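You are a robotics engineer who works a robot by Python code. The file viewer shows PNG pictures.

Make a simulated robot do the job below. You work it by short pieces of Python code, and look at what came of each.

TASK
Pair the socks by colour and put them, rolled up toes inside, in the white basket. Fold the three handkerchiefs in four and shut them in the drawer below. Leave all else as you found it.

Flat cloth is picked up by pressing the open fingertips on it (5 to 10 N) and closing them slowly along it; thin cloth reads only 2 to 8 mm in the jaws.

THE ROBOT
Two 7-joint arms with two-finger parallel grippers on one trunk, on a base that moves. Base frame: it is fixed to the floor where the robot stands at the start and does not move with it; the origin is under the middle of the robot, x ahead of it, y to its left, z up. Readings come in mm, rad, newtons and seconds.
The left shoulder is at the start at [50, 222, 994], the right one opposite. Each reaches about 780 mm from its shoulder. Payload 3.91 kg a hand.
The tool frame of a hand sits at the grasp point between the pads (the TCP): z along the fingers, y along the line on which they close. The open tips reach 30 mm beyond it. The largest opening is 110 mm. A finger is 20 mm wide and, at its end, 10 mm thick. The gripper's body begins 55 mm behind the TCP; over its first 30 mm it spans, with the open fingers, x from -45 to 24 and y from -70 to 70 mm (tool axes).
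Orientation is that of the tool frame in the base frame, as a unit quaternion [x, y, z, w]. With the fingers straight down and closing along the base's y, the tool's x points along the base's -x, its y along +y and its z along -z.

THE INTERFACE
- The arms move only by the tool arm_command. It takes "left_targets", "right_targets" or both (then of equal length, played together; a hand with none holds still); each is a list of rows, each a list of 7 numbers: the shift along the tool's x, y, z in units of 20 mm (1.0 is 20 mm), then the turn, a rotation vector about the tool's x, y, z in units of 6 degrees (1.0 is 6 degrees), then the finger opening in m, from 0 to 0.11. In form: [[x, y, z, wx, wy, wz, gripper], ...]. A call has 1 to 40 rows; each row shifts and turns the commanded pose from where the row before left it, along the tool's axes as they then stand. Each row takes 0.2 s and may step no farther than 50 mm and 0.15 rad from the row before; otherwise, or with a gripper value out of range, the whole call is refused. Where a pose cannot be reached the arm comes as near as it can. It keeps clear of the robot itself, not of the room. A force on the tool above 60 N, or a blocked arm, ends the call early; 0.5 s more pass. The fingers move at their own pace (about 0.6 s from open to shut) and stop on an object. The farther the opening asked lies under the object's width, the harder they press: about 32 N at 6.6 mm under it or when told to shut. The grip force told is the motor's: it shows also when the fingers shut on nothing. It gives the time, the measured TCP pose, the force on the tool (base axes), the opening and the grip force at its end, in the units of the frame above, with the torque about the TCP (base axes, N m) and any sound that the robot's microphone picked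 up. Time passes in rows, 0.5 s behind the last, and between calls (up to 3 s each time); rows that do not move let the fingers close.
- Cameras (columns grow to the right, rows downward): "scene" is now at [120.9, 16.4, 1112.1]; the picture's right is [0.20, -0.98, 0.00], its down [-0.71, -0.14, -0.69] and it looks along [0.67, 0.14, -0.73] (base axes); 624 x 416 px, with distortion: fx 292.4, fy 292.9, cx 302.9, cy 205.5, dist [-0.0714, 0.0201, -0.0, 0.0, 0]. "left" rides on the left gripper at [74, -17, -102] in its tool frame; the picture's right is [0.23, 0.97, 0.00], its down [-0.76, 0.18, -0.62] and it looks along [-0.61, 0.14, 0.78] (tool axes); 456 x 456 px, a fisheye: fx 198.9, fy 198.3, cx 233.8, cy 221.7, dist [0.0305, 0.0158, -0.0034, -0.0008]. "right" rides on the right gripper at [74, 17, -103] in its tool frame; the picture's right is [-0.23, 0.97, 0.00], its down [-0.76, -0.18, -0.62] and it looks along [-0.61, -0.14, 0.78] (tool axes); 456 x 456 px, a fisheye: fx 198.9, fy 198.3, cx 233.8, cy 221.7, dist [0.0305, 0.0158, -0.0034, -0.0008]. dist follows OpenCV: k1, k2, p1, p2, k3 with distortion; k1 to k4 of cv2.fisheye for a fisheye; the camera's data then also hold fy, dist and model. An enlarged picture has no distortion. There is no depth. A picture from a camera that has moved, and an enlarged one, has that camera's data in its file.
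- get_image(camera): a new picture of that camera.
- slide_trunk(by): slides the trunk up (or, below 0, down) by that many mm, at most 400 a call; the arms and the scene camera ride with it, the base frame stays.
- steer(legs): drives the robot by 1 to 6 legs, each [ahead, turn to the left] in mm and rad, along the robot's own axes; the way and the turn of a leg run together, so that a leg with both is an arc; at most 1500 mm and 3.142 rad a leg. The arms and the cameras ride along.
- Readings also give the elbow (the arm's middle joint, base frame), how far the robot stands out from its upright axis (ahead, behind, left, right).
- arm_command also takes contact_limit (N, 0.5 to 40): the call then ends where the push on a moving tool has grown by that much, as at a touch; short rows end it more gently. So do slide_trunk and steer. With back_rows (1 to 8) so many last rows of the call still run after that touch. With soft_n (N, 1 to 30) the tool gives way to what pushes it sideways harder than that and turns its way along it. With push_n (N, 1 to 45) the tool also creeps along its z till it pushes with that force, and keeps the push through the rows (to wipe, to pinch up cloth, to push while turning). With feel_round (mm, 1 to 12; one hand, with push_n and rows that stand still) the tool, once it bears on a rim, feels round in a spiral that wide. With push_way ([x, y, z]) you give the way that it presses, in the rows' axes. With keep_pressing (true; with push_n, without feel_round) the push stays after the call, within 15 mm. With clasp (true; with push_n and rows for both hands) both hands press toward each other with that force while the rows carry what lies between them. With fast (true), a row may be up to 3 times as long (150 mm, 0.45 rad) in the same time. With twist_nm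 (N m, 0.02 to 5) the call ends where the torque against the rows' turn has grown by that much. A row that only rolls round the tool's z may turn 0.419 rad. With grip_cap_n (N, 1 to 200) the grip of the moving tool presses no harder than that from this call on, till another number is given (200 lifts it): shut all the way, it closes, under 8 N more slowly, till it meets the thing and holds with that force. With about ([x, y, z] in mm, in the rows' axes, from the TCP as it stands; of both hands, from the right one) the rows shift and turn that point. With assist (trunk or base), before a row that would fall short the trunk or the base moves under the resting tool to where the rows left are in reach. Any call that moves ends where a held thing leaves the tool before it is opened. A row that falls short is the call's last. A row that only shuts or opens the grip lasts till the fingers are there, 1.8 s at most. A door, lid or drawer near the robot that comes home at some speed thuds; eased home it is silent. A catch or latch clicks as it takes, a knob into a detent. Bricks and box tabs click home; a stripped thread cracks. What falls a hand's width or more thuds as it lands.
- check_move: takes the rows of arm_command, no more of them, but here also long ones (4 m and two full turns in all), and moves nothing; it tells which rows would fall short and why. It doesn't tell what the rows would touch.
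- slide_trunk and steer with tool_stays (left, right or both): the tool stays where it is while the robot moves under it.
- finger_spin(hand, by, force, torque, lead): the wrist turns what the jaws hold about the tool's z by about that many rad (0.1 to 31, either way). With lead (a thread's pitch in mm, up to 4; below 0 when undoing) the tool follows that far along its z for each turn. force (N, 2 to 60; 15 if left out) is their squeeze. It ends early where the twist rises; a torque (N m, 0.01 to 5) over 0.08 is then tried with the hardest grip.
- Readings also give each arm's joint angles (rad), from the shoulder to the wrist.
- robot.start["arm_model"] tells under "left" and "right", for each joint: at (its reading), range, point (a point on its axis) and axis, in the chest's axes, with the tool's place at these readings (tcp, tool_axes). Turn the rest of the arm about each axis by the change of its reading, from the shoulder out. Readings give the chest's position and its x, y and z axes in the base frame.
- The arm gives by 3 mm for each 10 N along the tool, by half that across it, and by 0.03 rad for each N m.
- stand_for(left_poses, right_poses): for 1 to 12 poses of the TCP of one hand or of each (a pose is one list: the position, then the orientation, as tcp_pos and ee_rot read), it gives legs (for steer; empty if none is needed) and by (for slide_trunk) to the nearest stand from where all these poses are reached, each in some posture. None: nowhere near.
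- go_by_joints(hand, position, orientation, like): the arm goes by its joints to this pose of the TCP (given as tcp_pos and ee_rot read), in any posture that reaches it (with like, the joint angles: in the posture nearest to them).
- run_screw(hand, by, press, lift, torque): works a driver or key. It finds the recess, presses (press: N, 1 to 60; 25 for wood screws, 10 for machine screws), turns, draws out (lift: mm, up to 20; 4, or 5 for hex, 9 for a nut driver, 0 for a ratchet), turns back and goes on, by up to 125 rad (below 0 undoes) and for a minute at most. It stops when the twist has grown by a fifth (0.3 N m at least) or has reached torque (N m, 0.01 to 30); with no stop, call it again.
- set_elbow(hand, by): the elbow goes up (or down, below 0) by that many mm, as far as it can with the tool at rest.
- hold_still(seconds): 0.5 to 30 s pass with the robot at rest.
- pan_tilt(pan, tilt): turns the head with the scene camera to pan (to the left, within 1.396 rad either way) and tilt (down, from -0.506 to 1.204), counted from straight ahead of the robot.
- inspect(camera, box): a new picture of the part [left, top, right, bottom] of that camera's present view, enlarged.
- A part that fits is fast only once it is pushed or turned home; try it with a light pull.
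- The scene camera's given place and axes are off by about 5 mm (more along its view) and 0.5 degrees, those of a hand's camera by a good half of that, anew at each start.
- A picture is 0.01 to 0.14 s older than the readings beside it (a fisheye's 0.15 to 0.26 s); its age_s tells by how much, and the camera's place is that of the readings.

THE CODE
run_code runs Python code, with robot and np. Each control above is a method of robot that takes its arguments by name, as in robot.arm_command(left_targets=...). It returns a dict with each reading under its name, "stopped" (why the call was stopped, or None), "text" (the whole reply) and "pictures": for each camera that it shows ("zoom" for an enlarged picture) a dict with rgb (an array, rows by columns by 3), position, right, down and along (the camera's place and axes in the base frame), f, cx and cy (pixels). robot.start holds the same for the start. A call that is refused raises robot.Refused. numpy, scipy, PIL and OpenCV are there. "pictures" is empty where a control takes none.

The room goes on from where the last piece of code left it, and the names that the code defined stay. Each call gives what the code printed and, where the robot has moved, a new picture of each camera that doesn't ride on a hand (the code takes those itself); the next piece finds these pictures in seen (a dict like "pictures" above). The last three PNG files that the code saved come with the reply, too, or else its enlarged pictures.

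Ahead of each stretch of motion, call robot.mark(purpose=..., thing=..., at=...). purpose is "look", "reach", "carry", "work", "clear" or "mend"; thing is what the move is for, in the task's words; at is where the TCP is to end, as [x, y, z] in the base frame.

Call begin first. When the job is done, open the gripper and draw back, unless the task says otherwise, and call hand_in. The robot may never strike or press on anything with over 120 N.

Request:
begin()

```text
The code runs in /workdir/runs/start0.
time_s: 0.0
left_tcp_pos: [461.0, 66.7, 925.8]
left_ee_rot: [-0.001, 1.0, 0.0, 0.0]
left_wrist_force: [0.0, 0.0, 0.0]
left_ft_torque: [0.0, 0.0, 0.0]
left_opening: 110.0
left_finger_force: 0.1
left_joint angles: [1.937, 0.382, -1.682, 1.499, -1.234, 1.623, -2.033]
left_elbow: [315.0, 315.0, 1094.0]
right_tcp_pos: [426.5, -360.4, 924.9]
right_ee_rot: [0.0, 1.0, 0.0, 0.0]
right_wrist_force: [0.0, 0.0, 0.0]
right_ft_torque: [0.0, 0.0, 0.0]
right_opening: 110.0
right_finger_force: 0.0
right_joint angles: [-0.508, 2.215, 0.499, 1.689, 2.114, -1.419, 0.394]
right_elbow: [156.0, -454.0, 1149.0]
trunk travel left (down, up): [-236.0, 246.0]
robot x, y, heading: [-0.8, 0.6, -0.003]
stands out: [510.0, 290.0, 380.0, 530.0]
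chest position: [0.0, 0.0, 994.4]
chest axes: [[1.0, 0.0, 0.0], [0.0, 1.0, 0.0], [0.0, 0.0, 1.0]]
head pan, tilt: [0.201, 0.813]
at 0 s; pictures: scene
```

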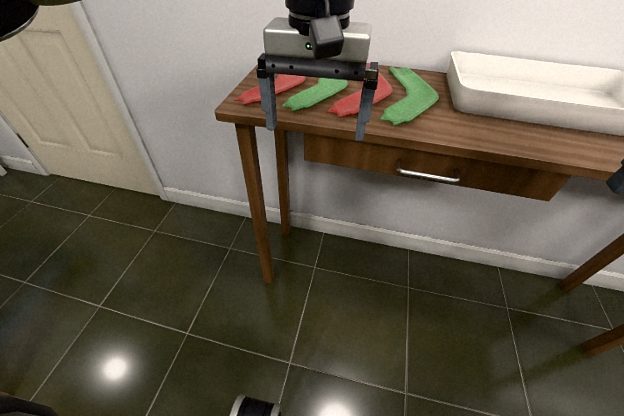

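```python
import json
print(robot.start.keys())
for k,v in robot.start.items():
    if k not in ('pictures','text'): print(k, v)
print(seen.keys() if 'seen' in globals() else None)
p=robot.start['pictures']['scene']
print({k:v for k,v in p.items() if k!='rgb'})
from PIL import Image
r=robot.get_image(camera='left'); Image.fromarray(r['pictures']['left']['rgb']).save('l.png')
print({k:v for k,v in r['pictures']['left'].items() if k!='rgb'})
r=robot.get_image(camera='right'); Image.fromarray(r['pictures']['right']['rgb']).save('r.png')
print(r['text'])
```

```text
dict_keys(['stopped', 'text', 'time_s', 'left_tcp_pos', 'left_ee_rot', 'left_wrist_force', 'left_ft_torque', 'left_opening', 'left_finger_force', 'left_joint angles', 'left_elbow', 'right_tcp_pos', 'right_ee_rot', 'right_wrist_force', 'right_ft_torque', 'right_opening', 'right_finger_force', 'right_joint angles', 'right_elbow', 'trunk travel left (down, up)', 'robot x, y, heading', 'stands out', 'chest position', 'chest axes', 'head pan, tilt', 'pictures', 'arm_model'])
stopped None
time_s 0.0
left_tcp_pos [461.0, 66.7, 925.8]
left_ee_rot [-0.001, 1.0, 0.0, 0.0]
left_wrist_force [0.0, 0.0, 0.0]
left_ft_torque [0.0, 0.0, 0.0]
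left_opening 110.0
left_finger_force 0.1
left_joint angles [1.937, 0.382, -1.682, 1.499, -1.234, 1.623, -2.033]
left_elbow [315.0, 315.0, 1094.0]
right_tcp_pos [426.5, -360.4, 924.9]
right_ee_rot [0.0, 1.0, 0.0, 0.0]
right_wrist_force [0.0, 0.0, 0.0]
right_ft_torque [0.0, 0.0, 0.0]
right_opening 110.0
right_finger_force 0.0
right_joint angles [-0.508, 2.215, 0.499, 1.689, 2.114, -1.419, 0.394]
right_elbow [156.0, -454.0, 1149.0]
trunk travel left (down, up) [-236.0, 246.0]
robot x, y, heading [-0.8, 0.6, -0.003]
stands out [510.0, 290.0, 380.0, 530.0]
chest position [0.0, 0.0, 994.4]
chest axes [[1.0, 0.0, 0.0], [0.0, 1.0, 0.0], [0.0, 0.0, 1.0]]
head pan, tilt [0.201, 0.813]
arm_model {'left': {'at': [1.93766, 0.38293, -1.68232, 1.49924, -1.23447, 1.62368, -2.03383], 'range': [[-1.15192, 2.96706], [-0.40143, 2.56563], [-2.56563, 2.56563], [0.03491, 2.51327], [-2.86234, 2.86234], [-2.00713, 2.00713], [-3.00197, 3.00197]], 'point': [[50.0, 157.8, 0.0], [50.0, 222.2, 0.0], [127.3, 255.6, 29.7], [315.4, 315.0, 99.6], [373.4, 241.5, 111.1], [461.0, 66.7, 121.5], [461.0, 66.7, 66.5]], 'axis': [[0.0, -1.0, 0.0], [-0.3588, 0.0, 0.9334], [-0.8658, -0.3737, -0.3328], [0.3177, 0.1033, -0.9425], [-0.4475, 0.8927, -0.053], [0.894, 0.4481, 0.0003], [-0.0003, 0.0, 1.0]], 'slides': [False, False, False, False, False, False, False], 'tcp': [461.0, 66.7, -68.5], 'tool_axes': [[-1.0, -0.0015, -0.0003], [-0.0015, 1.0, 0.0], [0.0003, 0.0, -1.0]]}, 'right': {'at': [-0.50702, 2.21517, 0.49916, 1.68878, 2.11359, -1.41825, 0.39392], 'range': [[-1.15192, 2.96706], [-0.40143, 2.56563], [-2.56563, 2.56563], [0.03491, 2.51327], [-2.86234, 2.86234], [-2.00713, 2.00713], [-3.00197, 3.00197]], 'point': [[50.0, -157.8, 0.0], [50.0, -222.2, 0.0], [76.0, -293.6, 46.9], [155.9, -454.4, 154.4], [248.0, -434.6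, 150.5], [426.7, -360.3, 120.6], [426.6, -360.3, 65.6]], 'axis': [[0.0, -1.0, 0.0], [-0.8742, 0.0, 0.4856], [0.2917, -0.7995, 0.5251], [-0.0776, 0.5274, 0.8461], [0.9124, 0.3796, -0.153], [0.3842, -0.9233, 0.0002], [-0.0008, -0.0006, -1.0]], 'slides': [False, False, False, False, False, False, False], 'tcp': [426.5, -360.4, -69.4], 'tool_axes': [[-1.0, -0.0003, 0.0008], [-0.0003, 1.0, -0.0006], [-0.0008, -0.0006, -1.0]]}}
dict_keys(['scene'])
{'position': array([ 120.9,   16.4, 1112.1]), 'right': array([ 0.1993, -0.9799,  0.    ]), 'down': array([-0.7117, -0.1447, -0.6874]), 'along': array([ 0.6737,  0.137 , -0.7262]), 'f': 292.4, 'cx': 302.9, 'cy': 205.5, 'fy': 292.9, 'dist': array([-0.0714,  0.0201, -0.    ,  0.    ,  0.    ]), 'model': 'radial', 'age_s': 0.039}
{'position': array([ 387.9,   50.1, 1028.5]), 'right': array([-2.298e-01,  9.733e-01, -3.000e-04]), 'down': array([0.7618, 0.18  , 0.6223]), 'along': array([ 0.6057,  0.1428, -0.7828]), 'f': 198.9, 'cx': 233.8, 'cy': 221.7, 'fy': 198.3, 'dist': array([ 0.0305,  0.0158, -0.0034, -0.0008]), 'model': 'fisheye', 'age_s': 0.222}
taken
at 0 s; pictures: l.png, r.png
```

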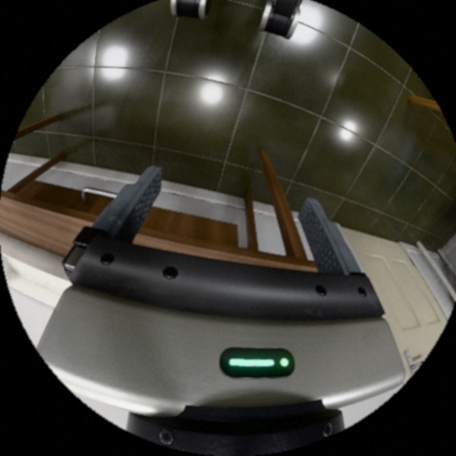

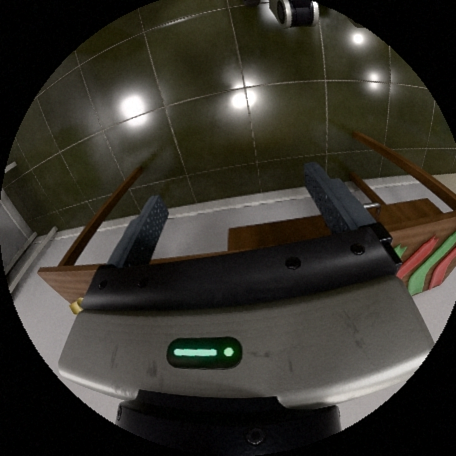

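```python
S0=robot.get_image(camera='scene')['pictures']['scene']
Z0=robot.inspect(camera='scene',box=[200,30,480,200])
Image.fromarray(Z0['pictures']['zoom']['rgb']).save('z0.png')
print({k:v for k,v in Z0['pictures']['zoom'].items() if k!='rgb'},Z0['pictures']['zoom']['rgb'].shape)
robot.mark(purpose='look',thing='handkerchiefs and basket',at=[426,-360,925])
r=robot.pan_tilt(pan=-0.45,tilt=0.62)
print(r['text'])
```

```text
{'position': array([ 120.9,   16.4, 1112.1]), 'right': array([ 0.1993, -0.9799,  0.    ]), 'down': array([-0.7117, -0.1447, -0.6874]), 'along': array([ 0.6737,  0.137 , -0.7262]), 'f': 626.0, 'cx': 227.4, 'cy': 408.8, 'age_s': 0.039} (414, 624, 3)
time_s: 1.4
left_tcp_pos: [461.0, 66.7, 925.8]
left_ee_rot: [-0.001, 1.0, 0.0, 0.0]
left_wrist_force: [0.0, 0.0, 0.0]
left_ft_torque: [0.0, 0.01, 0.01]
left_opening: 110.0
left_finger_force: 0.1
left_joint angles: [1.937, 0.382, -1.682, 1.499, -1.234, 1.623, -2.033]
left_elbow: [315.0, 315.0, 1094.0]
right_tcp_pos: [426.5, -360.4, 924.9]
right_ee_rot: [0.0, 1.0, 0.0, 0.0]
right_wrist_force: [0.0, 0.1, -0.3]
right_ft_torque: [-0.02, -0.01, -0.01]
right_opening: 110.0
right_finger_force: 0.0
right_joint angles: [-0.508, 2.215, 0.499, 1.689, 2.114, -1.419, 0.394]
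right_elbow: [156.0, -454.0, 1149.0]
trunk travel left (down, up): [-236.0, 246.0]
robot x, y, heading: [-0.8, 0.6, -0.003]
stands out: [510.0, 290.0, 380.0, 530.0]
chest position: [0.0, 0.0, 994.4]
chest axes: [[1.0, 0.0, 0.0], [0.0, 1.0, 0.0], [0.0, 0.0, 1.0]]
head pan, tilt: [-0.45, 0.618]
at 1 s; pictures: scene, z0.png
```

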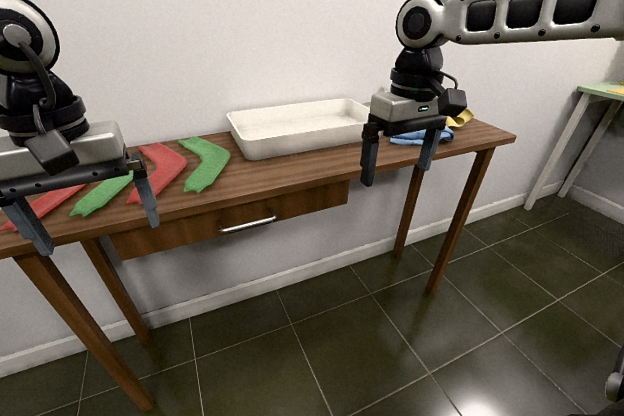

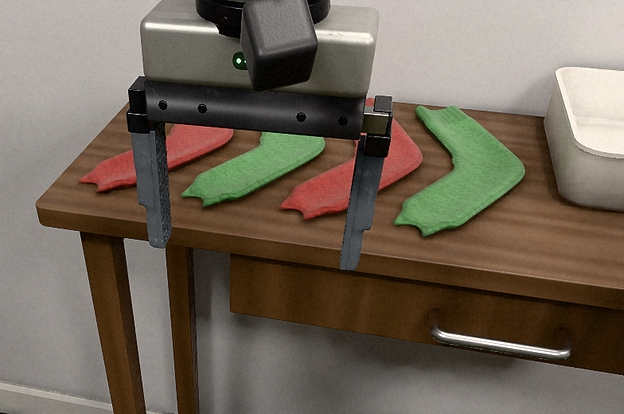

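```python
import cv2
from scipy.spatial.transform import Rotation as Rot
S1=robot.get_image(camera='scene')['pictures']['scene']
def ray(p,u,v):
    m=p.get('model')
    f=p['f'];fy=p.get('fy',f)
    K=np.array([[f,0,p['cx']],[0,fy,p['cy']],[0,0,1.]])
    pt=np.array([[[u,v]]],float)
    if m=='fisheye':
        x,y=(u-p['cx'])/f,(v-p['cy'])/fy
        td=np.hypot(x,y); th=td; k=p['dist']
        for i in range(20):
            g=th*(1+k[0]*th**2+k[1]*th**4+k[2]*th**6+k[3]*th**8)-td
            dg=1+3*k[0]*th**2+5*k[1]*th**4+7*k[2]*th**6+9*k[3]*th**8
            th-=g/dg
        s=np.sin(th)/max(td,1e-9)
        d=x*s*p['right']+y*s*p['down']+np.cos(th)*p['along']
        return d/np.linalg.norm(d)
    elif m=='radial':
        x,y=cv2.undistortPointsIter(pt,K,np.array(p['dist'],float),None,None,(3,100,1e-9))[0,0]
    else: x,y=(u-p['cx'])/f,(v-p['cy'])/fy
    d=x*p['right']+y*p['down']+p['along']
    return d/np.linalg.norm(d)
def onz(p,u,v,z):
    d=ray(p,u,v);return p['position']+d*(z-p['position'][2])/d[2]
def proj(p,X):
    X=np.atleast_2d(np.array(X,float))-p['position']
    x=X@p['right'];y=X@p['down'];z=X@p['along']
    m=p.get('model');f=p['f'];fy=p.get('fy',f)
    if m=='fisheye':
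        r=np.hypot(x,y);th=np.arctan2(r,z);k=p['dist']
        td=th*(1+k[0]*th**2+k[1]*th**4+k[2]*th**6+k[3]*th**8)
        s=td/np.maximum(r,1e-9);a=x*s;b=y*s
    else:
        z=np.where(z>1e-3,z,1e-3)
        a=x/z;b=y/z
        if m=='radial':
            k=p['dist'];r2=np.minimum(a*a+b*b,4);s=1+k[0]*r2+k[1]*r2**2+k[4]*r2**3;a=a*s;b=b*s
    return np.stack([a*f+p['cx'],b*fy+p['cy']],-1)
def tri(obs):
    A=np.zeros((3,3));b=np.zeros(3)
    for p,u,v in obs:
        d=ray(p,u,v);M=np.eye(3)-np.outer(d,d);A+=M;b+=M@p['position']
    X=np.linalg.solve(A,b)
    return X,[np.round(proj(p,X)[0]-[u,v],1) for p,u,v in obs]
def zoom(cam,box,name=None):
    p=robot.inspect(camera=cam,box=box)['pictures']['zoom']
    if name: Image.fromarray(p['rgb']).save(name)
    return p
Z1=zoom('scene',[360,80,530,190],'z1.png')
Z2=zoom('scene',[200,80,400,250],'z2.png')
Z3=zoom('scene',[20,120,250,270],'z3.png')
print(S1['position'])
for z in (700,730,760):
    print(z,[np.round(onz(S0,*uv,z)) for uv in [(216,113),(256,66),(624,168)]],[np.round(onz(S1,*uv,z)) for uv in [(516,136),(470,118),(0,252)]])
print([np.round(onz(S0,*uv,0)) for uv in [(268,282),(286,237),(565,292),(587,354),(165,197),(400,247)]])
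print([np.round(onz(S1,*uv,0)) for uv in [(147,411),(146,344),(397,257),(430,294)]])
```

```text
[ 121.7  -39.5 1129. ]
700 [array([806., 406., 700.]), array([1155.,  401.,  700.]), array([ 775., -628.,  700.])] [array([  725., -1283.,   700.]), array([  953., -1291.,   700.]), array([794., 366., 700.])]
730 [array([756., 377., 730.]), array([1080.,  373.,  730.]), array([ 727., -581.,  730.])] [array([  683., -1196.,   730.]), array([  895., -1204.,   730.]), array([747., 338., 730.])]
760 [array([706., 349., 760.]), array([1004.,  345.,  760.]), array([ 680., -534.,  760.])] [array([  641., -1109.,   760.]), array([  837., -1116.,   760.]), array([700., 309., 760.])]
[array([688., 282.,   0.]), array([935., 264.,   0.]), array([ 879., -970.,    0.]), array([ 624., -951.,    0.]), array([1065.,  978.,    0.]), array([ 982., -270.,    0.])]
[array([689., 281.,   0.]), array([952., 270.,   0.]), array([ 900., -978.,    0.]), array([ 638., -958.,    0.])]
at 1 s; pictures: z1.png, z2.png, z3.png
```

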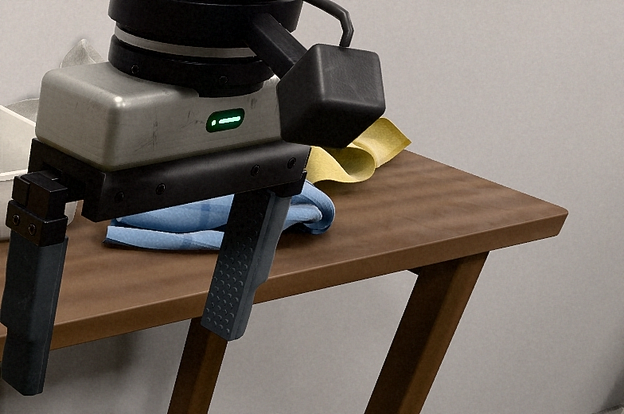

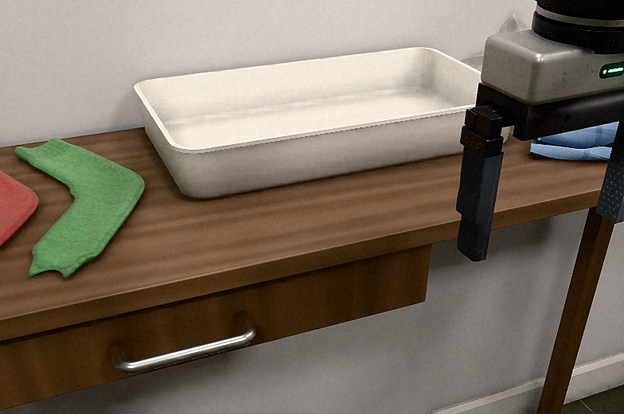

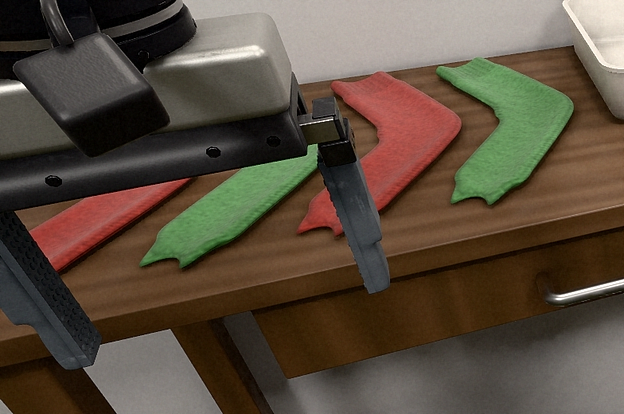

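```python
L0=robot.get_image(camera='left')['pictures']['left']
R0=robot.get_image(camera='right')['pictures']['right']
ZL=zoom('left',[130,0,350,110],'z1.png')
ZR=zoom('right',[150,0,370,110],'z2.png')
for z in (50,100):
    print(z,np.round(onz(S0,255,398,z)),np.round(onz(S0,20,395,z)),np.round(onz(S1,612,380,z)),np.round(onz(L0,188,16,z)),np.round(onz(L0,280,33,z)),np.round(onz(R0,297,25,z)))
print('corner FL',tri([(S0,216,113),(L0,330,262)]))
print('handle L',tri([(Z0['pictures']['zoom'],436,335),(Z2,122,367),(L0,83,191)]))
print('table FR',tri([(S1,516,136),(R0,38,270)]))
print('drawer BR',tri([(S1,347,203),(S0,553,199),(R0,229,229)]))
```

```text
50 [262. 199.  50.] [101. 944.  50.] [   34. -1229.    50.] [ 101. -218.   50.] [ 90. 183.  50.] [114. -10.  50.]
100 [255. 190. 100.] [102. 900. 100.] [   38. -1174.   100.] [ 115. -204.  100.] [105. 176. 100.] [126. -27. 100.]
corner FL (array([613.84183863, 293.58869798, 810.607949  ]), [array([1.9, 2.3]), array([2. , 2.2])])
handle L (array([488.80192459, -73.60643929, 847.85546478]), [array([ 28. , -24.6]), array([ -6.2, -15.4]), array([ 19.9, -21.9])])
table FR (array([ 562.54144612, -948.09771146,  815.58818633]), [array([ 0., -0.]), array([ 0., -0.])])
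drawer BR (array([ 634.1564256 , -418.19456882,  691.17533816]), [array([1. , 0.1]), array([-0.7,  0.3]), array([0.7, 0.8])])
at 1 s; pictures: z1.png, z2.png
```

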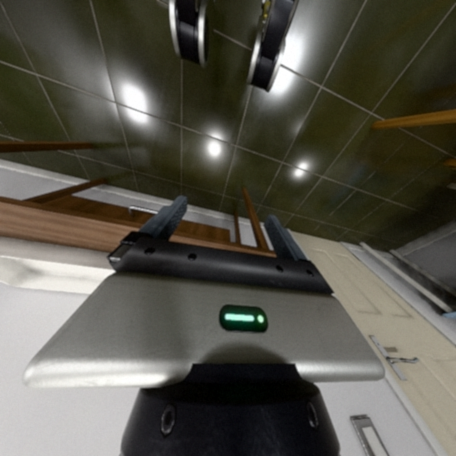

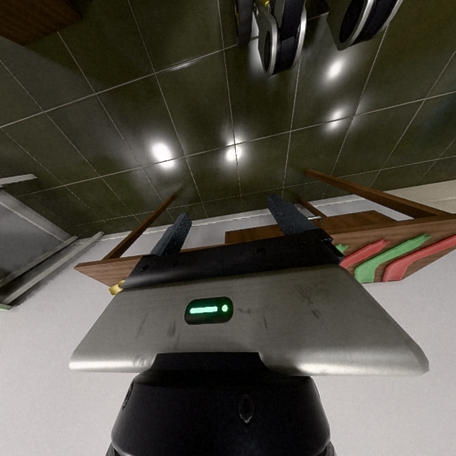

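```python
from scipy.spatial.transform import Slerp
ST=dict(robot.start)
def upd(r,show=True):
    for k,v in r.items():
        if k not in('pictures',): ST[k]=v
    if show: brief(r)
    return r
def brief(r=None):
    r=r or ST
    print('t',r.get('time_s'),'stop',r.get('stopped'),'base',r.get('robot x, y, heading'),'chest z',r.get('chest position',[0,0,0])[2])
    for h in('left','right'):
        if h+'_tcp_pos' in r: print(' ',h,r[h+'_tcp_pos'],r[h+'_ee_rot'],'F',r[h+'_wrist_force'],'open',r[h+'_opening'],'grip',r[h+'_finger_force'],'q',r[h+'_joint angles'])
    known=('time_s','left_','right_','trunk travel','robot x','stands out','chest','head pan')
    for l in r.get('text','').split('\n'):
        if not l.startswith(known): print('  >',l)
GR={'left':110.,'right':110.}
def pose(h): return np.array(ST[h+'_tcp_pos'],float),Rot.from_quat(ST[h+'_ee_rot'])
RD=Rot.from_quat([0,1,0,0])
def down(yaw=0.): return Rot.from_euler('z',yaw,degrees=True)*RD
def mkrows(h,path,start=None):
    p,R=start or pose(h); rows=[]
    for q,Q,g in path:
        d=R.inv().apply(np.array(q,float)-p)/20; w=(R.inv()*Q).as_rotvec()/np.radians(6)
        rows.append([*map(float,d),*map(float,w),float(np.clip(g,0,110))/1000]); p,R=np.array(q,float),Q
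    return rows
def seg(a,b,n,ease=False):
    sl=Slerp([0,1],Rot.concatenate([a[1],b[1]])); out=[]
    for i in range(1,n+1):
        t=i/n
        if ease: t=0.5*t+0.5*(3*t*t-2*t**3)
        out.append((np.array(a[0],float)*(1-t)+np.array(b[0],float)*t,sl(t),a[2]*(1-t)+b[2]*t))
    return out
def nrows(a,b,v=40,w=0.13):
    return max(1,int(np.ceil(max(np.linalg.norm(np.array(a[0],float)-b[0])/v,(a[1].inv()*b[1]).magnitude()/w))))
def cur(h): return (*pose(h),GR[h])
def plan(keys,v=40,w=0.13):
    # keys: list of dict(left=(p,R,g),right=(p,R,g),n=,v=)
    hs=[h for h in('left','right') if any(h in k for k in keys)]
    c={h:cur(h) for h in hs}; P={h:[] for h in hs}
    for k in keys:
        t={h:k.get(h,c[h]) for h in hs}
        n=k.get('n') or max(nrows(c[h],t[h],k.get('v',v),w) for h in hs)
        for h in hs: P[h]+=seg(c[h],t[h],n); c[h]=t[h]
    return P
def run(P,show=True,**kw):
    n=len(next(iter(P.values()))); r=None
    assert n<=40 or not kw
    st={h:pose(h) for h in P}
    for i in range(0,n,40):
        a={h+'_targets':mkrows(h,P[h][i:i+40],st[h]) for h in P}
        r=robot.arm_command(**a,**kw); upd(r,show and i+40>=n)
        for h in P: GR[h]=P[h][min(i+39,n-1)][2]; st[h]=P[h][min(i+39,n-1)][:2]
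        if r['stopped']:
            print('STOPPED',r['stopped']);break
    return r
def chk(P):
    n=len(next(iter(P.values()))); s=int(np.ceil(n/40))
    a={h+'_targets':mkrows(h,P[h][::-1][::s][::-1]) for h in P}
    r=robot.check_move(**a); print('CHECK',n,r['text']); return r
def snap(cam='scene',name=None):
    p=robot.get_image(camera=cam)['pictures'][cam]
    if name: Image.fromarray(p['rgb']).save(name)
    return p
robot.mark(purpose='reach',thing='socks',at=[690,390,1055])
upd(robot.slide_trunk(by=130))
P=plan([dict(left=([350,370,1056],down(0),110))])
chk(P)
```

```text
t 3.6 stop None base [-0.8, 0.6, -0.003] chest z 1124.4
  left [461.2, 66.7, 1054.7] [-0.001, 1.0, 0.0, 0.0] F [0.1, -1.7, -2.0] open 110.0 grip 0.0 q [1.939, 0.382, -1.688, 1.499, -1.232, 1.62, -2.035]
  right [426.7, -360.5, 1054.1] [0.0, 1.0, 0.0, -0.001] F [0.3, 0.3, 0.3] open 110.0 grip 0.1 q [-0.51, 2.215, 0.499, 1.689, 2.112, -1.417, 0.394]
CHECK 9 every row is in reach
at 4 s; pictures: scene
```

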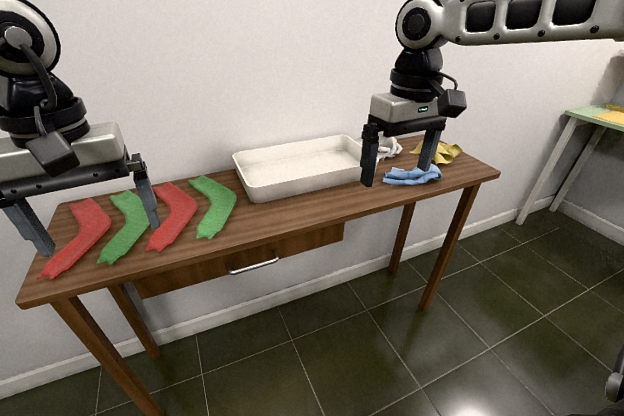

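```python
S2=snap()
Z4=zoom('scene',[360,120,520,226],'z1.png')
Z5=zoom('scene',[200,120,400,290],'z2.png')
Z6=zoom('scene',[10,160,250,320],'z3.png')
```

```text
at 4 s; pictures: z1.png, z2.png, z3.png
```

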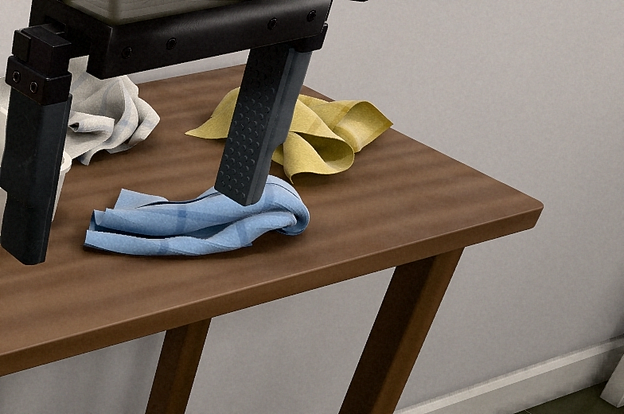

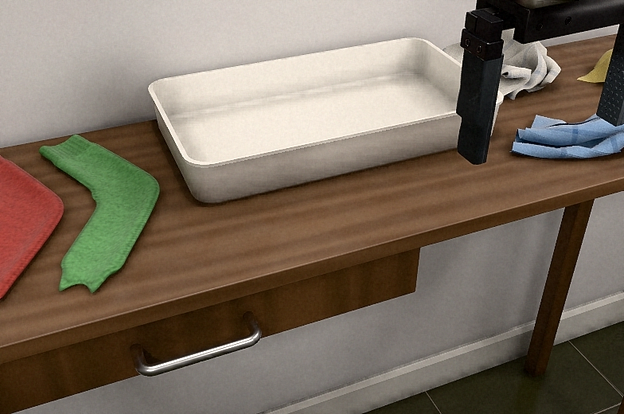

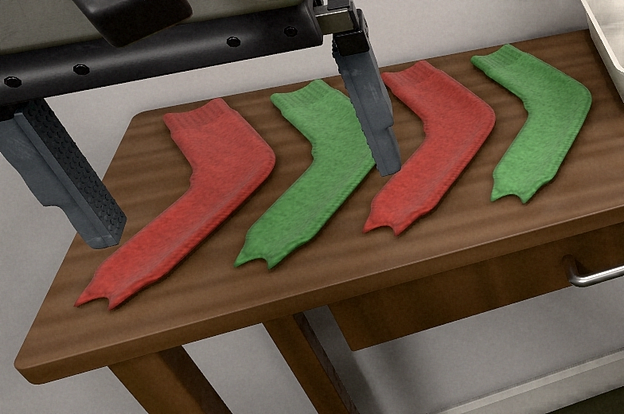

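```python
z0=Z0['pictures']['zoom']
def T(n,o):
    X,e=tri(o);print(n,np.round(X),e)
T('FR',[(Z1,568,211),(Z4,544,205)])
T('g2 toe L',[(Z2,28,274),(Z5,60,289),(z0,394,224)])
T('g2 toe R',[(Z2,66,277),(Z5,93,292),(z0,423,236)])
T('g2 cuff L',[(Z2,15,149),(Z5,40,149),(z0,417,108)])
T('r1 toe L',[(Z6,75,305),(z0,79,181)])
T('g1 toe L',[(Z6,235,265),(z0,182,195),(Z3,140,265)])
T('FL',[(Z6,15,366),(z0,37,203)])
T('basket BL',[(Z2,135,86),(Z5,149,87),(z0,558,70)])
T('basket FL',[(Z2,182,151),(Z5,196,165)])
T('basket BR',[(Z2,425,48),(Z5,420,39)])
T('drawer BR',[(Z2,425,301),(Z5,415,291)])
T('drawer BL',[(z0,231,311),(Z6,352,350),(Z3,289,378)])
T('handle L',[(Z2,124,367),(Z5,143,371),(z0,437,335)])
T('handle R',[(Z2,251,335),(Z5,257,337),(z0,565,354)])
T('blue',[(Z1,105,243),(Z4,84,245)])
T('yel',[(Z1,411,143),(Z4,393,123)])
```

```text
FR [  592. -1012.   795.] [array([-0.2, -0.2]), array([0.2, 0.1])]
g2 toe L [705. -35. 789.] [array([1. , 3.1]), array([-0.7, -0.3]), array([ 0.9, -2.6])]
g2 toe R [688. -63. 788.] [array([-0.2,  2.8]), array([-0.6, -0.7]), array([ 1.6, -1.6])]
g2 cuff L [976. -56. 800.] [array([0.4, 2.4]), array([-0.2, -0.3]), array([ 0.8, -2.1])]
r1 toe L [718. 300. 791.] [array([-1.6,  0.3]), array([1. , 0.2])]
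g1 toe L [710. 184. 792.] [array([-1.2, -0. ]), array([ 0.8, -1. ]), array([0.7, 1.7])]
FL [666. 326. 790.] [array([-1.6,  0.4]), array([0.9, 0.2])]
basket BL [ 983. -207.  852.] [array([0.1, 1.6]), array([ 0.4, -0.1]), array([ 0.3, -1.8])]
basket FL [ 765. -201.  854.] [array([ 0.6, -0.1]), array([-0.4,  0. ])]
basket BR [ 954. -606.  859.] [array([ 1.3, -0. ]), array([-1.1, -0. ])]
drawer BR [ 641. -420.  686.] [array([-0.5, -0.1]), array([0.5, 0.1])]
drawer BL [686. 126. 668.] [array([ 0.8, -1.1]), array([ 0.1, -0.6]), array([-0.6,  2.4])]
handle L [631. -90. 716.] [array([0.1, 3. ]), array([ 1.2, -0.2]), array([-0., -3.])]
handle R [ 626. -211.  716.] [array([-0.3,  2.8]), array([ 0.4, -0.5]), array([ 1.1, -2.2])]
blue [ 715. -602.  794.] [array([-0.6, -0.2]), array([0.7, 0.1])]
yel [  751. -1007.   809.] [array([-0.7, -0.2]), array([0.7, 0.1])]
at 4 s; pictures: none, as the robot has not moved
```

```python
from scipy.optimize import least_squares
def sim(legs,st):
    x,y,h=st
    for s,a in legs:
        if abs(a)<1e-6: x+=s*np.cos(h);y+=s*np.sin(h)
        else: x+=s/a*(np.sin(h+a)-np.sin(h));y+=-s/a*(np.cos(h+a)-np.cos(h))
        h+=a
    return np.array([x,y,h])
st=ST['robot x, y, heading']; goal=np.array([372,60,-0.05])
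f=lambda v:(sim([[v[0],v[1]],[v[0],v[2]]],st)-goal)*[1,1,300]
v=least_squares(f,[190,.3,-.3]).x; legs=[[float(v[0]),float(v[1])],[float(v[0]),float(v[2])]];print(legs)
P=plan([dict(left=([380,350,1056],down(0),110))])
run(P)
upd(robot.steer(legs=legs))
robot.mark(purpose='look',thing='socks',at=ST['left_tcp_pos'])
upd(robot.pan_tilt(pan=0.0,tilt=0.95))
print(ST['stands out'])
```

```text
[[189.8438467100258, 0.34549610661055147], [189.8438467100258, -0.39249610661055145]]
t 5.7 stop None base [-0.8, 0.6, -0.003] chest z 1125.0
  left [379.2, 350.3, 1057.1] [0.0, 1.0, -0.001, 0.001] F [0.0, -1.2, 0.3] open 110.0 grip 0.1 q [2.0, 1.278, -1.658, 1.899, -1.344, 1.834, -2.496]
  right [426.8, -360.5, 1054.9] [0.0, 1.0, 0.0, -0.001] F [-0.2, 1.1, 0.3] open 110.0 grip 0.1 q [-0.51, 2.215, 0.501, 1.688, 2.112, -1.417, 0.394]
  > left joints allow a turn about the tool's z of: [0.524, -5.411]
t 8.8 stop None base [372.0, 61.5, -0.039] chest z 1125.0
  left [764.8, 395.8, 1057.0] [0.02, 1.0, 0.0, 0.0] F [-0.4, 0.0, -0.8] open 110.0 grip 0.1 q [1.998, 1.276, -1.656, 1.897, -1.346, 1.836, -2.494]
  right [782.1, -316.0, 1054.7] [0.021, 1.0, 0.0, -0.001] F [0.3, -0.3, -0.4] open 110.0 grip 0.0 q [-0.51, 2.215, 0.499, 1.689, 2.112, -1.417, 0.394]
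t 10.1 stop None base [372.4, 61.5, -0.039] chest z 1125.0
  left [765.4, 395.7, 1057.2] [0.02, 1.0, 0.0, 0.0] F [-0.4, 0.0, -0.8] open 110.0 grip 0.0 q [1.998, 1.276, -1.656, 1.897, -1.346, 1.836, -2.494]
  right [782.5, -316.4, 1054.8] [0.021, 1.0, 0.0, 0.0] F [0.2, -0.2, -0.4] open 110.0 grip 0.0 q [-0.51, 2.213, 0.499, 1.689, 2.112, -1.417, 0.394]
[470.0, 290.0, 560.0, 530.0]
at 10 s; pictures: scene
```

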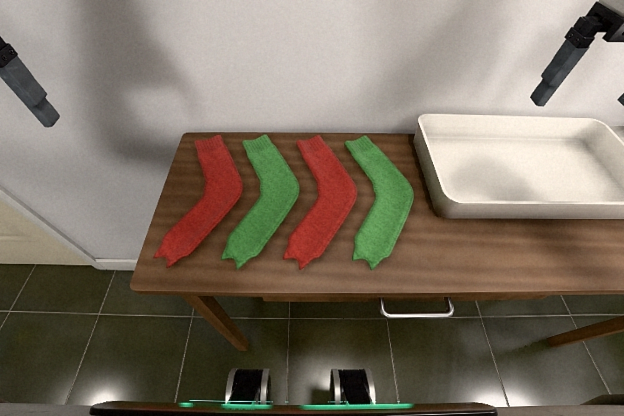

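```python
from PIL import ImageDraw
ZT=790.
def ortho(xr,yr,z=None,s=2.0,name='o.png',cam='scene',tiles=(2,2),grid=50,pics=None,marks=()):
    z=ZT if z is None else z
    H=int((xr[1]-xr[0])*s);W=int((yr[1]-yr[0])*s)
    xs=xr[1]-(np.arange(H)+.5)/s; ys=yr[1]-(np.arange(W)+.5)/s
    X=np.stack([*np.meshgrid(xs,ys,indexing='ij'),np.full((H,W),z)],-1).reshape(-1,3)
    out=np.zeros((H,W,3),np.uint8)
    if pics is None:
        b=snap(cam); pics=[b]
        if tiles:
          h,w=b['rgb'].shape[:2]
          for i in range(tiles[0]):
            for j in range(tiles[1]):
                xa,xb=np.linspace(*xr,tiles[0]+1)[i:i+2];ya,yb=np.linspace(*yr,tiles[1]+1)[j:j+2]
                uv=proj(b,[[x,y,z] for x in(xa,xb) for y in(ya,yb)])
                bx=[int(max(0,uv[:,0].min()-3)),int(max(0,uv[:,1].min()-3)),int(min(w,uv[:,0].max()+3)),int(min(h,uv[:,1].max()+3))]
                if bx[2]-bx[0]>10 and bx[3]-bx[1]>10: pics.append(zoom(cam,bx))
    for p in pics:
        uv=proj(p,X).astype(np.float32).reshape(H,W,2);h,w=p['rgb'].shape[:2]
        ok=(uv[...,0]>1)&(uv[...,0]<w-2)&(uv[...,1]>1)&(uv[...,1]<h-2)
        im=cv2.remap(np.ascontiguousarray(p['rgb']),uv[...,0],uv[...,1],cv2.INTER_LINEAR); out[ok]=im[ok]
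    I=Image.fromarray(out).convert('RGBA');O=Image.new('RGBA',I.size,(0,0,0,0));d=ImageDraw.Draw(O)
    if grid:
        for x in np.arange(np.ceil(xr[0]/grid)*grid,xr[1],grid):
            v=(xr[1]-x)*s;d.line([0,v,W,v],fill=(0,255,255,70));d.text((2,v-11),str(int(x)),fill=(255,255,0,255))
        for y in np.arange(np.ceil(yr[0]/grid)*grid,yr[1],grid):
            u=(yr[1]-y)*s;d.line([u,0,u,H],fill=(0,255,255,70));d.text((u+2,H-12),str(int(y)),fill=(255,255,0,255))
    for m in marks:
        u=(yr[1]-m[1])*s;v=(xr[1]-m[0])*s;d.ellipse([u-3,v-3,u+3,v+3],outline=(255,0,255,255),width=2)
    Image.alpha_composite(I,O).convert('RGB').save(name)
    return dict(img=out,xr=xr,yr=yr,s=s,z=z,pics=pics)
def o2w(O,u,v): return np.array([O['xr'][1]-v/O['s'],O['yr'][1]-u/O['s']])
S3=snap()
Z7=zoom('scene',[140,120,440,290],'z1.png')
O1=ortho((620,1040),(-260,360),z=792,s=2,tiles=(2,3))
```

```text
at 10 s; pictures: z1.png, o.png
```

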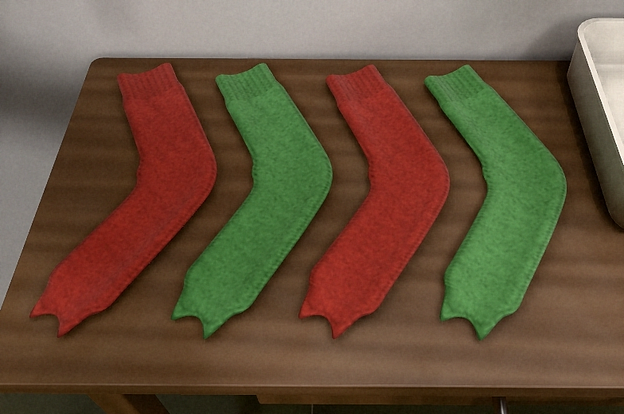

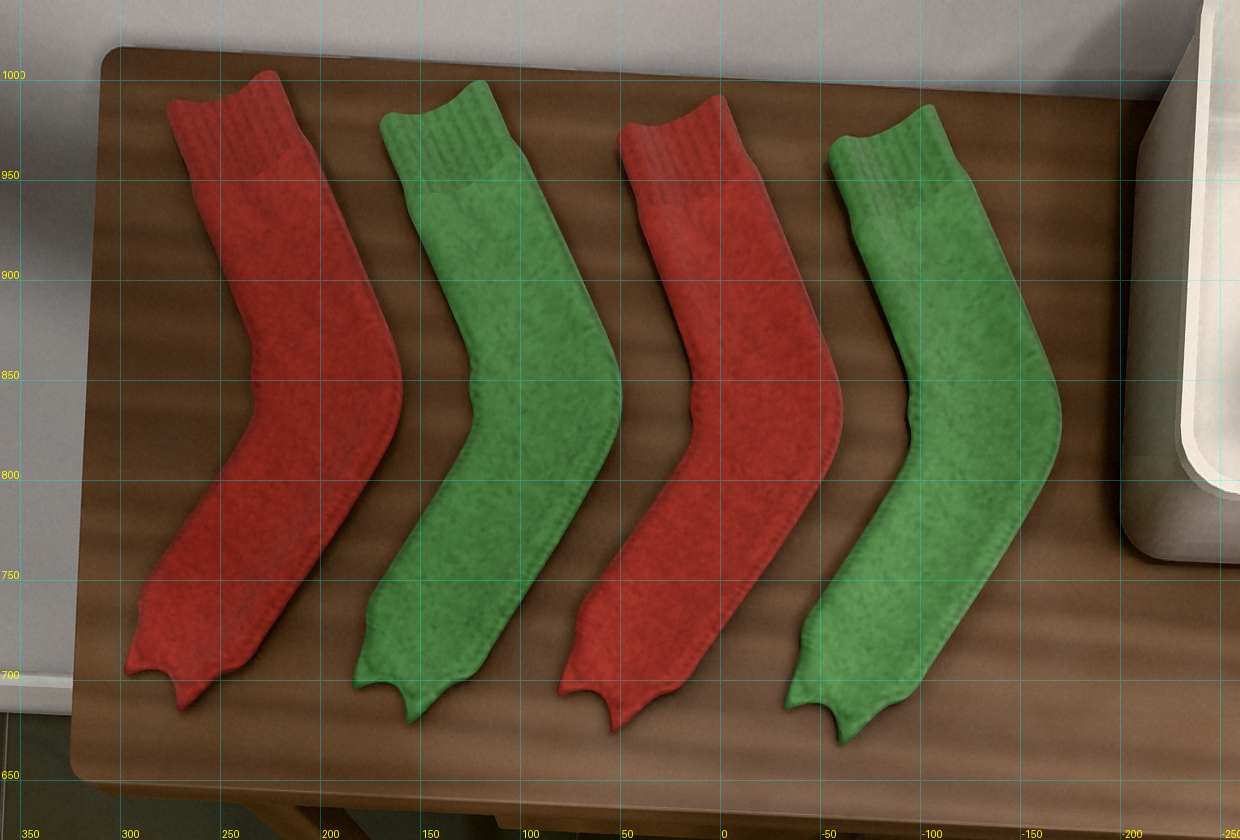

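```python
T('g2 toe L',[(Z2,28,274),(Z5,60,289),(Z7,441,318)])
T('g2 toe R',[(Z2,66,277),(Z5,93,292),(Z7,482,339)])
T('g2 cuff L',[(Z2,15,149),(Z5,40,149),(Z7,425,79)])
T('r1 toe L',[(Z6,75,305),(Z7,29,316)])
T('r1 toe R',[(Z6,109,309),(Z7,59,336)])
T('r1 cuffR',[(Z6,219,98),(Z7,169,63)])
T('g1 toe L',[(Z6,235,265),(Z7,173,318),(Z3,140,265)])
T('g1 cuff R',[(Z6,319,80),(Z7,264,63)])
T('r2 toeR',[(Z6,396,234),(Z7,335,339)])
print(S3['position'],S3['along'])
Z8=zoom('scene',[270,210,410,290],'z1.png')
Z9=zoom('scene',[270,125,410,205],'z2.png')
print([np.round(onz(S3,*uv,0)) for uv in [(100,268),(245,350),(550,343)]])
```

```text
g2 toe L [683. -34. 804.] [array([-1.2,  0.4]), array([-1.4,  1.4]), array([ 3.4, -1.4])]
g2 toe R [664. -62. 805.] [array([-1.4,  0.1]), array([-0.6,  1.5]), array([ 2.8, -1.4])]
g2 cuff L [945. -54. 814.] [array([-1.5,  0.6]), array([-0.9,  1.5]), array([ 3.3, -1.9])]
r1 toe L [696. 287. 809.] [array([-2.2,  0.3]), array([ 1.9, -0.1])]
r1 toe R [678. 261. 810.] [array([-1.1,  0.2]), array([ 1. , -0.1])]
r1 cuffR [972. 212. 819.] [array([-0.7,  0.2]), array([ 0.8, -0.1])]
g1 toe L [691. 177. 806.] [array([-0.7,  1.6]), array([ 1.9, -0.8]), array([-1.5, -0.9])]
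g1 cuff R [974. 114. 814.] [array([-1.1,  0.6]), array([ 1.3, -0.5])]
r2 toeR [666.  51. 810.] [array([-2.2,  1.2]), array([ 2.6, -0.9])]
[ 486.1   56.9 1231.9] [ 0.5808 -0.0249 -0.8137]
[array([1051.,  973.,    0.]), array([687., 273.,   0.]), array([ 643., -948.,    0.])]
at 10 s; pictures: z1.png, z2.png
```

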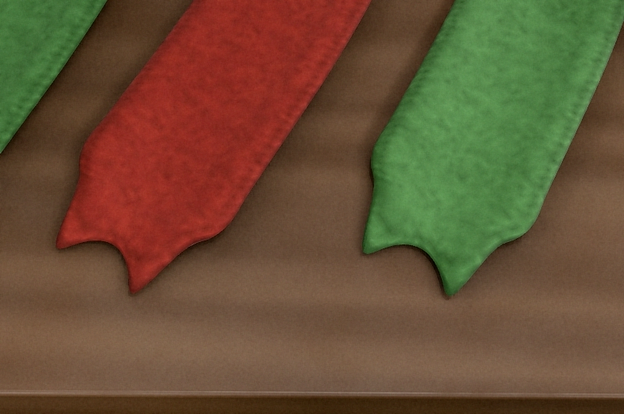

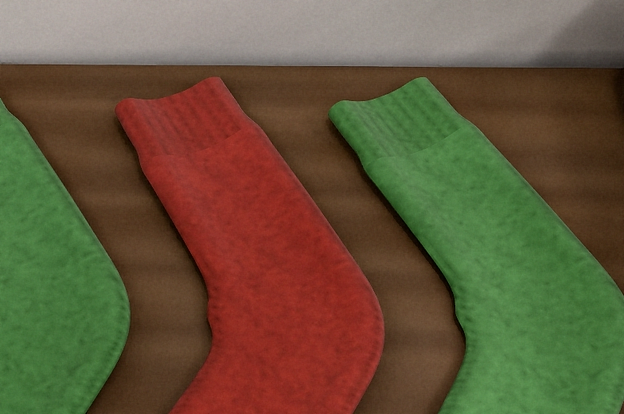

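```python
ZT=803.
O1=ortho((620,1020),(-220,340),z=807,s=2,tiles=(2,3))
from scipy import ndimage as ndi
from scipy.spatial import cKDTree
def masks(O):
    hsv=cv2.cvtColor(O['img'],cv2.COLOR_RGB2HSV).astype(int)
    H,S,V=hsv[...,0],hsv[...,1],hsv[...,2]
    return {'red':((H<6)|(H>170))&(S>150)&(V>50),'green':(H>35)&(H<80)&(S>60)&(V>40)}
def blobs(O,m,minA=1500):
    m=ndi.binary_fill_holes(ndi.binary_opening(m,iterations=2));lab,n=ndi.label(m);out=[]
    for i in range(1,n+1):
        k=lab==i
        if k.sum()/O['s']**2<minA: continue
        c=max(cv2.findContours(k.astype(np.uint8),cv2.RETR_EXTERNAL,cv2.CHAIN_APPROX_NONE)[0],key=len)[:,0]
        out.append(np.array([o2w(O,u+.5,v+.5) for u,v in c]))
    return out
def icp(A,B):
    t=B.mean(0)-A.mean(0);a=0;c=A.mean(0);tr=cKDTree(B)
    def tf(v,X): 
        R=np.array([[np.cos(v[2]),-np.sin(v[2])],[np.sin(v[2]),np.cos(v[2])]]);return (X-c)@R.T+c+v[:2]
    s=least_squares(lambda v:tr.query(tf(v,A[::3]))[0],[*t,0],x_scale=[1,1,.01],diff_step=None)
    return (lambda X:tf(s.x,np.array(X,float))),s.x,np.sqrt(np.mean(s.fun**2))
M=masks(O1)
reds=sorted(blobs(O1,M['red']),key=lambda c:-c[:,1].mean());greens=sorted(blobs(O1,M['green']),key=lambda c:-c[:,1].mean())
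tfR,vR,e=icp(reds[1],reds[0]);print(vR,e)
tfG,vG,e=icp(greens[1],greens[0]);print(vG,e)
for c in reds+greens:
    print([ (x,round(float(c[abs(c[:,0]-x)<1,1].min())),round(float(c[abs(c[:,0]-x)<1,1].max()))) for x in (705,720,760,830,900,915,940)],c[:,0].min(),c[:,0].max())
P=plan([dict(left=([908,-1,900],down(109),40),right=([712,46,900],down(59),40)),dict(left=([908,-1,838],down(109),40),right=([712,46,838],down(59),40)),
 dict(left=([908,-1,920],down(109),0),right=([712,46,920],down(59),0)),dict(left=([917,211,920],down(109),0),right=([722,260,920],down(59),0)),dict(left=([917,211,845],down(109),0),right=([722,260,845],down(59),0))])
chk(P)
```

```text
[1.17935051e+01 2.12565733e+02 2.25562421e-02] 0.4794935863755407
[1.15577708e+01 2.12344191e+02 2.43244447e-02] 0.4367682853366138
[(705, 227, 288), (720, 217, 283), (760, 190, 267), (830, 155, 227), (900, 177, 246), (915, 183, 252), (940, 195, 259)] 678.25 986.75
[(705, 9, 75), (720, -2, 71), (760, -30, 47), (830, -56, 16), (900, -32, 36), (915, -25, 41), (940, -14, 48)] 667.75 974.75
[(705, 114, 176), (720, 104, 173), (760, 79, 154), (830, 49, 123), (900, 74, 144), (915, 81, 151), (940, 93, 159)] 672.25 982.25
[(705, -104, -37), (720, -114, -38), (760, -139, -64), (830, -162, -90), (900, -135, -65), (915, -128, -61), (940, -116, -52)] 661.75 970.25
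CHECK 28 right hand would fall short: row 11, 12, 13, 14, 15, 16, 17, 21, 22, 23, 24, 25, 26, 27, 28 (row 11: joint 1, 2 at its end (1 is at the shoulder); short by 9.0 mm and 0.017 rad; no clear posture reaches the last pose from here; it does with the tool turned by [0.14, 0.227, 0.0] rad about the base axes; with assist the robot looks for a place from which the rows are in reach)
at 10 s; pictures: scene, o.png
```

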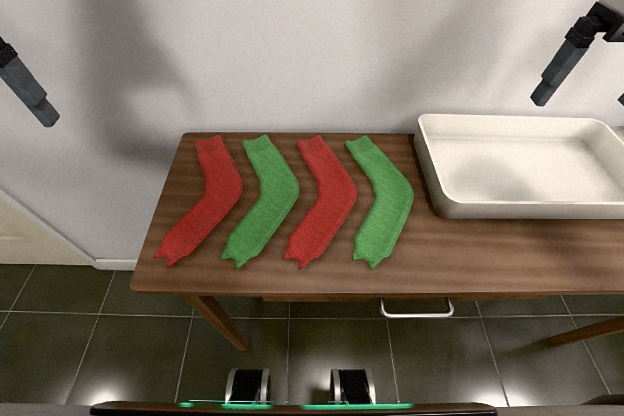

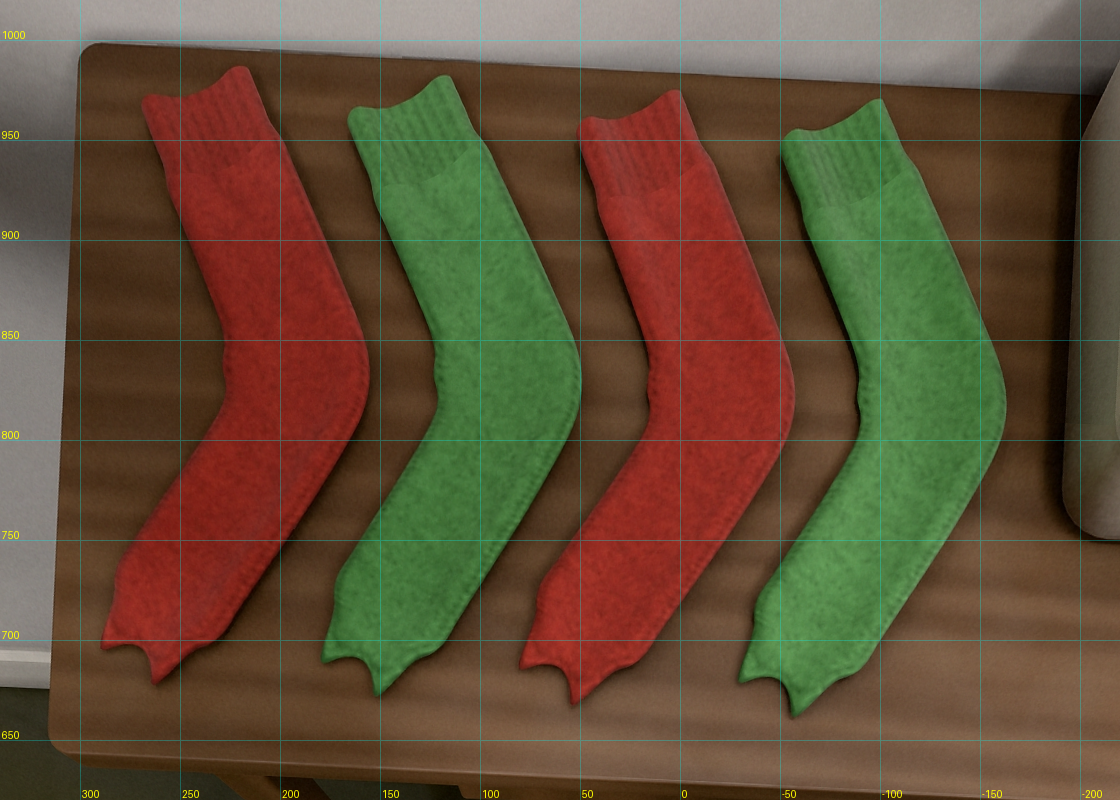

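```python
AM=robot.start['arm_model']
def fk(h,q,allp=False):
    m=AM[h];R=np.eye(3);t=np.zeros(3);pts=[];axs=[]
    for i in range(7):
        a=np.array(m['axis'][i]);a=a/np.linalg.norm(a);p=np.array(m['point'][i])
        pts.append(R@p+t);axs.append(R@a)
        Ri=Rot.from_rotvec(a*(q[i]-m['at'][i])).as_matrix()
        t=R@(p-Ri@p)+t;R=R@Ri
    tcp=R@np.array(m['tcp'])+t;Rt=R@np.array(m['tool_axes']).T
    return (tcp,Rt,np.array(pts),np.array(axs)) if allp else (tcp,Rt)
def chest(): return np.array(ST['chest position'],float),np.array(ST['chest axes'],float).T
def tochest(p,R,ch=None):
    c,C=ch or chest();return C.T@(np.array(p,float)-c),C.T@R.as_matrix()
def ik(h,p,R,q0,ch=None,it=60,marg=0.03):
    pt,Rt=tochest(p,R,ch);q=np.array(q0,float);rg=np.array(AM[h]['range'])
    for k in range(it):
        tcp,Rc,pts,axs=fk(h,q,True)
        e=np.r_[(pt-tcp)/300,Rot.from_matrix(Rt@Rc.T).as_rotvec()]
        if np.linalg.norm(e)<2e-4:break
        J=np.vstack([np.cross(axs,tcp-pts).T/300,axs.T]);w=np.ones(7)
        for _ in range(3):
            Jw=J*w;dq=w*(Jw.T@np.linalg.solve(Jw@Jw.T+2e-3*np.eye(6),e))
            bad=((q+dq<rg[:,0]+marg)&(dq<0))|((q+dq>rg[:,1]-marg)&(dq>0))
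            if not bad.any():break
            w[bad]=0.02
        dq*=min(1,0.4/max(abs(dq).max(),1e-9));q=np.clip(q+dq,rg[:,0]+marg,rg[:,1]-marg)
    return q,np.linalg.norm(e[:3])*300,np.linalg.norm(e[3:])
def follow(h,path,q0=None,ch=None):
    q=np.array(ST[h+'_joint angles'] if q0 is None else q0);out=[]
    for p,R,g in path:
        q,ep,er=ik(h,p,R,q,ch);out.append((q.copy(),ep,er))
    return out
def sols(h,p,R,n=60,ch=None):
    rg=np.array(AM[h]['range']);out=[];c,C=ch or chest()
    for i in range(n):
        q,ep,er=ik(h,p,R,rg[:,0]+np.random.rand(7)*(rg[:,1]-rg[:,0]),ch)
        if ep<1 and er<.01: out.append((round(float(np.minimum(q-rg[:,0],rg[:,1]-q).min()),2),np.round(q,2),np.round(C@fk(h,q,True)[2][3]+c)))
    return sorted(out,key=lambda a:-a[0])
for h in('left','right'):
    c,C=chest();t,Rr=fk(h,ST[h+'_joint angles']);print(C@t+c,ST[h+'_tcp_pos'])
    print(h,np.round(fk(h,np.zeros(7),True)[2]),np.round(fk(h,np.zeros(7),True)[3],2),np.round(fk(h,np.zeros(7))[0]))
for s in sols('right',[712,46,838],down(59))[:12]:print(s)
print()
for s in sols('right',[722,260,845],down(59))[:12]:print(s)
```

```text
[ 765.235652    395.88387832 1057.02313236] [765.4, 395.7, 1057.2]
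left [[  50.  158.    0.]
 [  50.  222.    0.]
 [  50.  222.  -89.]
 [  70.  222. -298.]
 [  50.  222. -390.]
 [  50.  222. -586.]
 [  50.  222. -641.]] [[ 0. -1.  0.]
 [ 1.  0.  0.]
 [-0. -0.  1.]
 [-0. -1. -0.]
 [-0. -0.  1.]
 [-0. -1. -0.]
 [-0. -0.  1.]] [  50.  222. -776.]
[ 782.31171354 -316.57949175 1054.14064599] [782.5, -316.4, 1054.8]
right [[  50. -158.    0.]
 [  50. -222.    0.]
 [  50. -222.  -89.]
 [  70. -222. -298.]
 [  50. -222. -390.]
 [  50. -222. -586.]
 [  50. -222. -641.]] [[ 0. -1.  0.]
 [-1.  0.  0.]
 [-0.  0. -1.]
 [ 0. -1. -0.]
 [-0.  0. -1.]
 [-0. -1. -0.]
 [ 0.  0. -1.]] [  50. -222. -776.]
(0.49, array([ 1.74,  0.17, -2.07,  1.88,  1.6 , -1.07,  0.59]), array([ 704., -208., 1165.]))
(0.47, array([ 1.29,  0.29, -1.61,  1.88,  1.28, -1.54,  0.52]), array([ 688., -241., 1043.]))
(0.45, array([ 1.26,  0.3 , -1.59,  1.88,  1.26, -1.56,  0.52]), array([ 686., -241., 1037.]))
(0.42, array([ 1.81,  0.13, -2.14,  1.88,  1.66, -0.99,  0.58]), array([ 702., -196., 1185.]))
(0.39, array([ 1.84,  0.11, -2.18,  1.88,  1.69, -0.95,  0.58]), array([ 701., -190., 1194.]))
(0.37, array([ 1.23,  0.3 , -1.55,  1.88, -1.91,  1.59, -2.64]), array([ 683., -241., 1028.]))
(0.33, array([ 1.14,  0.29, -1.46,  1.88,  1.17, -1.68,  0.47]), array([ 674., -239., 1005.]))
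(0.32, array([ 1.91,  0.06, -2.25,  1.88,  1.76, -0.87,  0.56]), array([ 697., -176., 1212.]))
(0.27, array([ 1.07,  0.28, -1.39,  1.88,  1.12, -1.74,  0.44]), array([ 666., -236.,  988.]))
(0.27, array([ 1.08,  0.28, -1.39,  1.88,  1.12, -1.73,  0.45]), array([ 667., -237.,  989.]))
(0.24, array([ 1.04,  0.27, -1.36,  1.88,  1.1 , -1.76,  0.43]), array([ 663., -235.,  982.]))
(0.23, array([ 1.03,  0.27, -1.35,  1.88,  1.09, -1.77,  0.43]), array([ 662., -234.,  979.]))
at 10 s; pictures: none, as the robot has not moved
```

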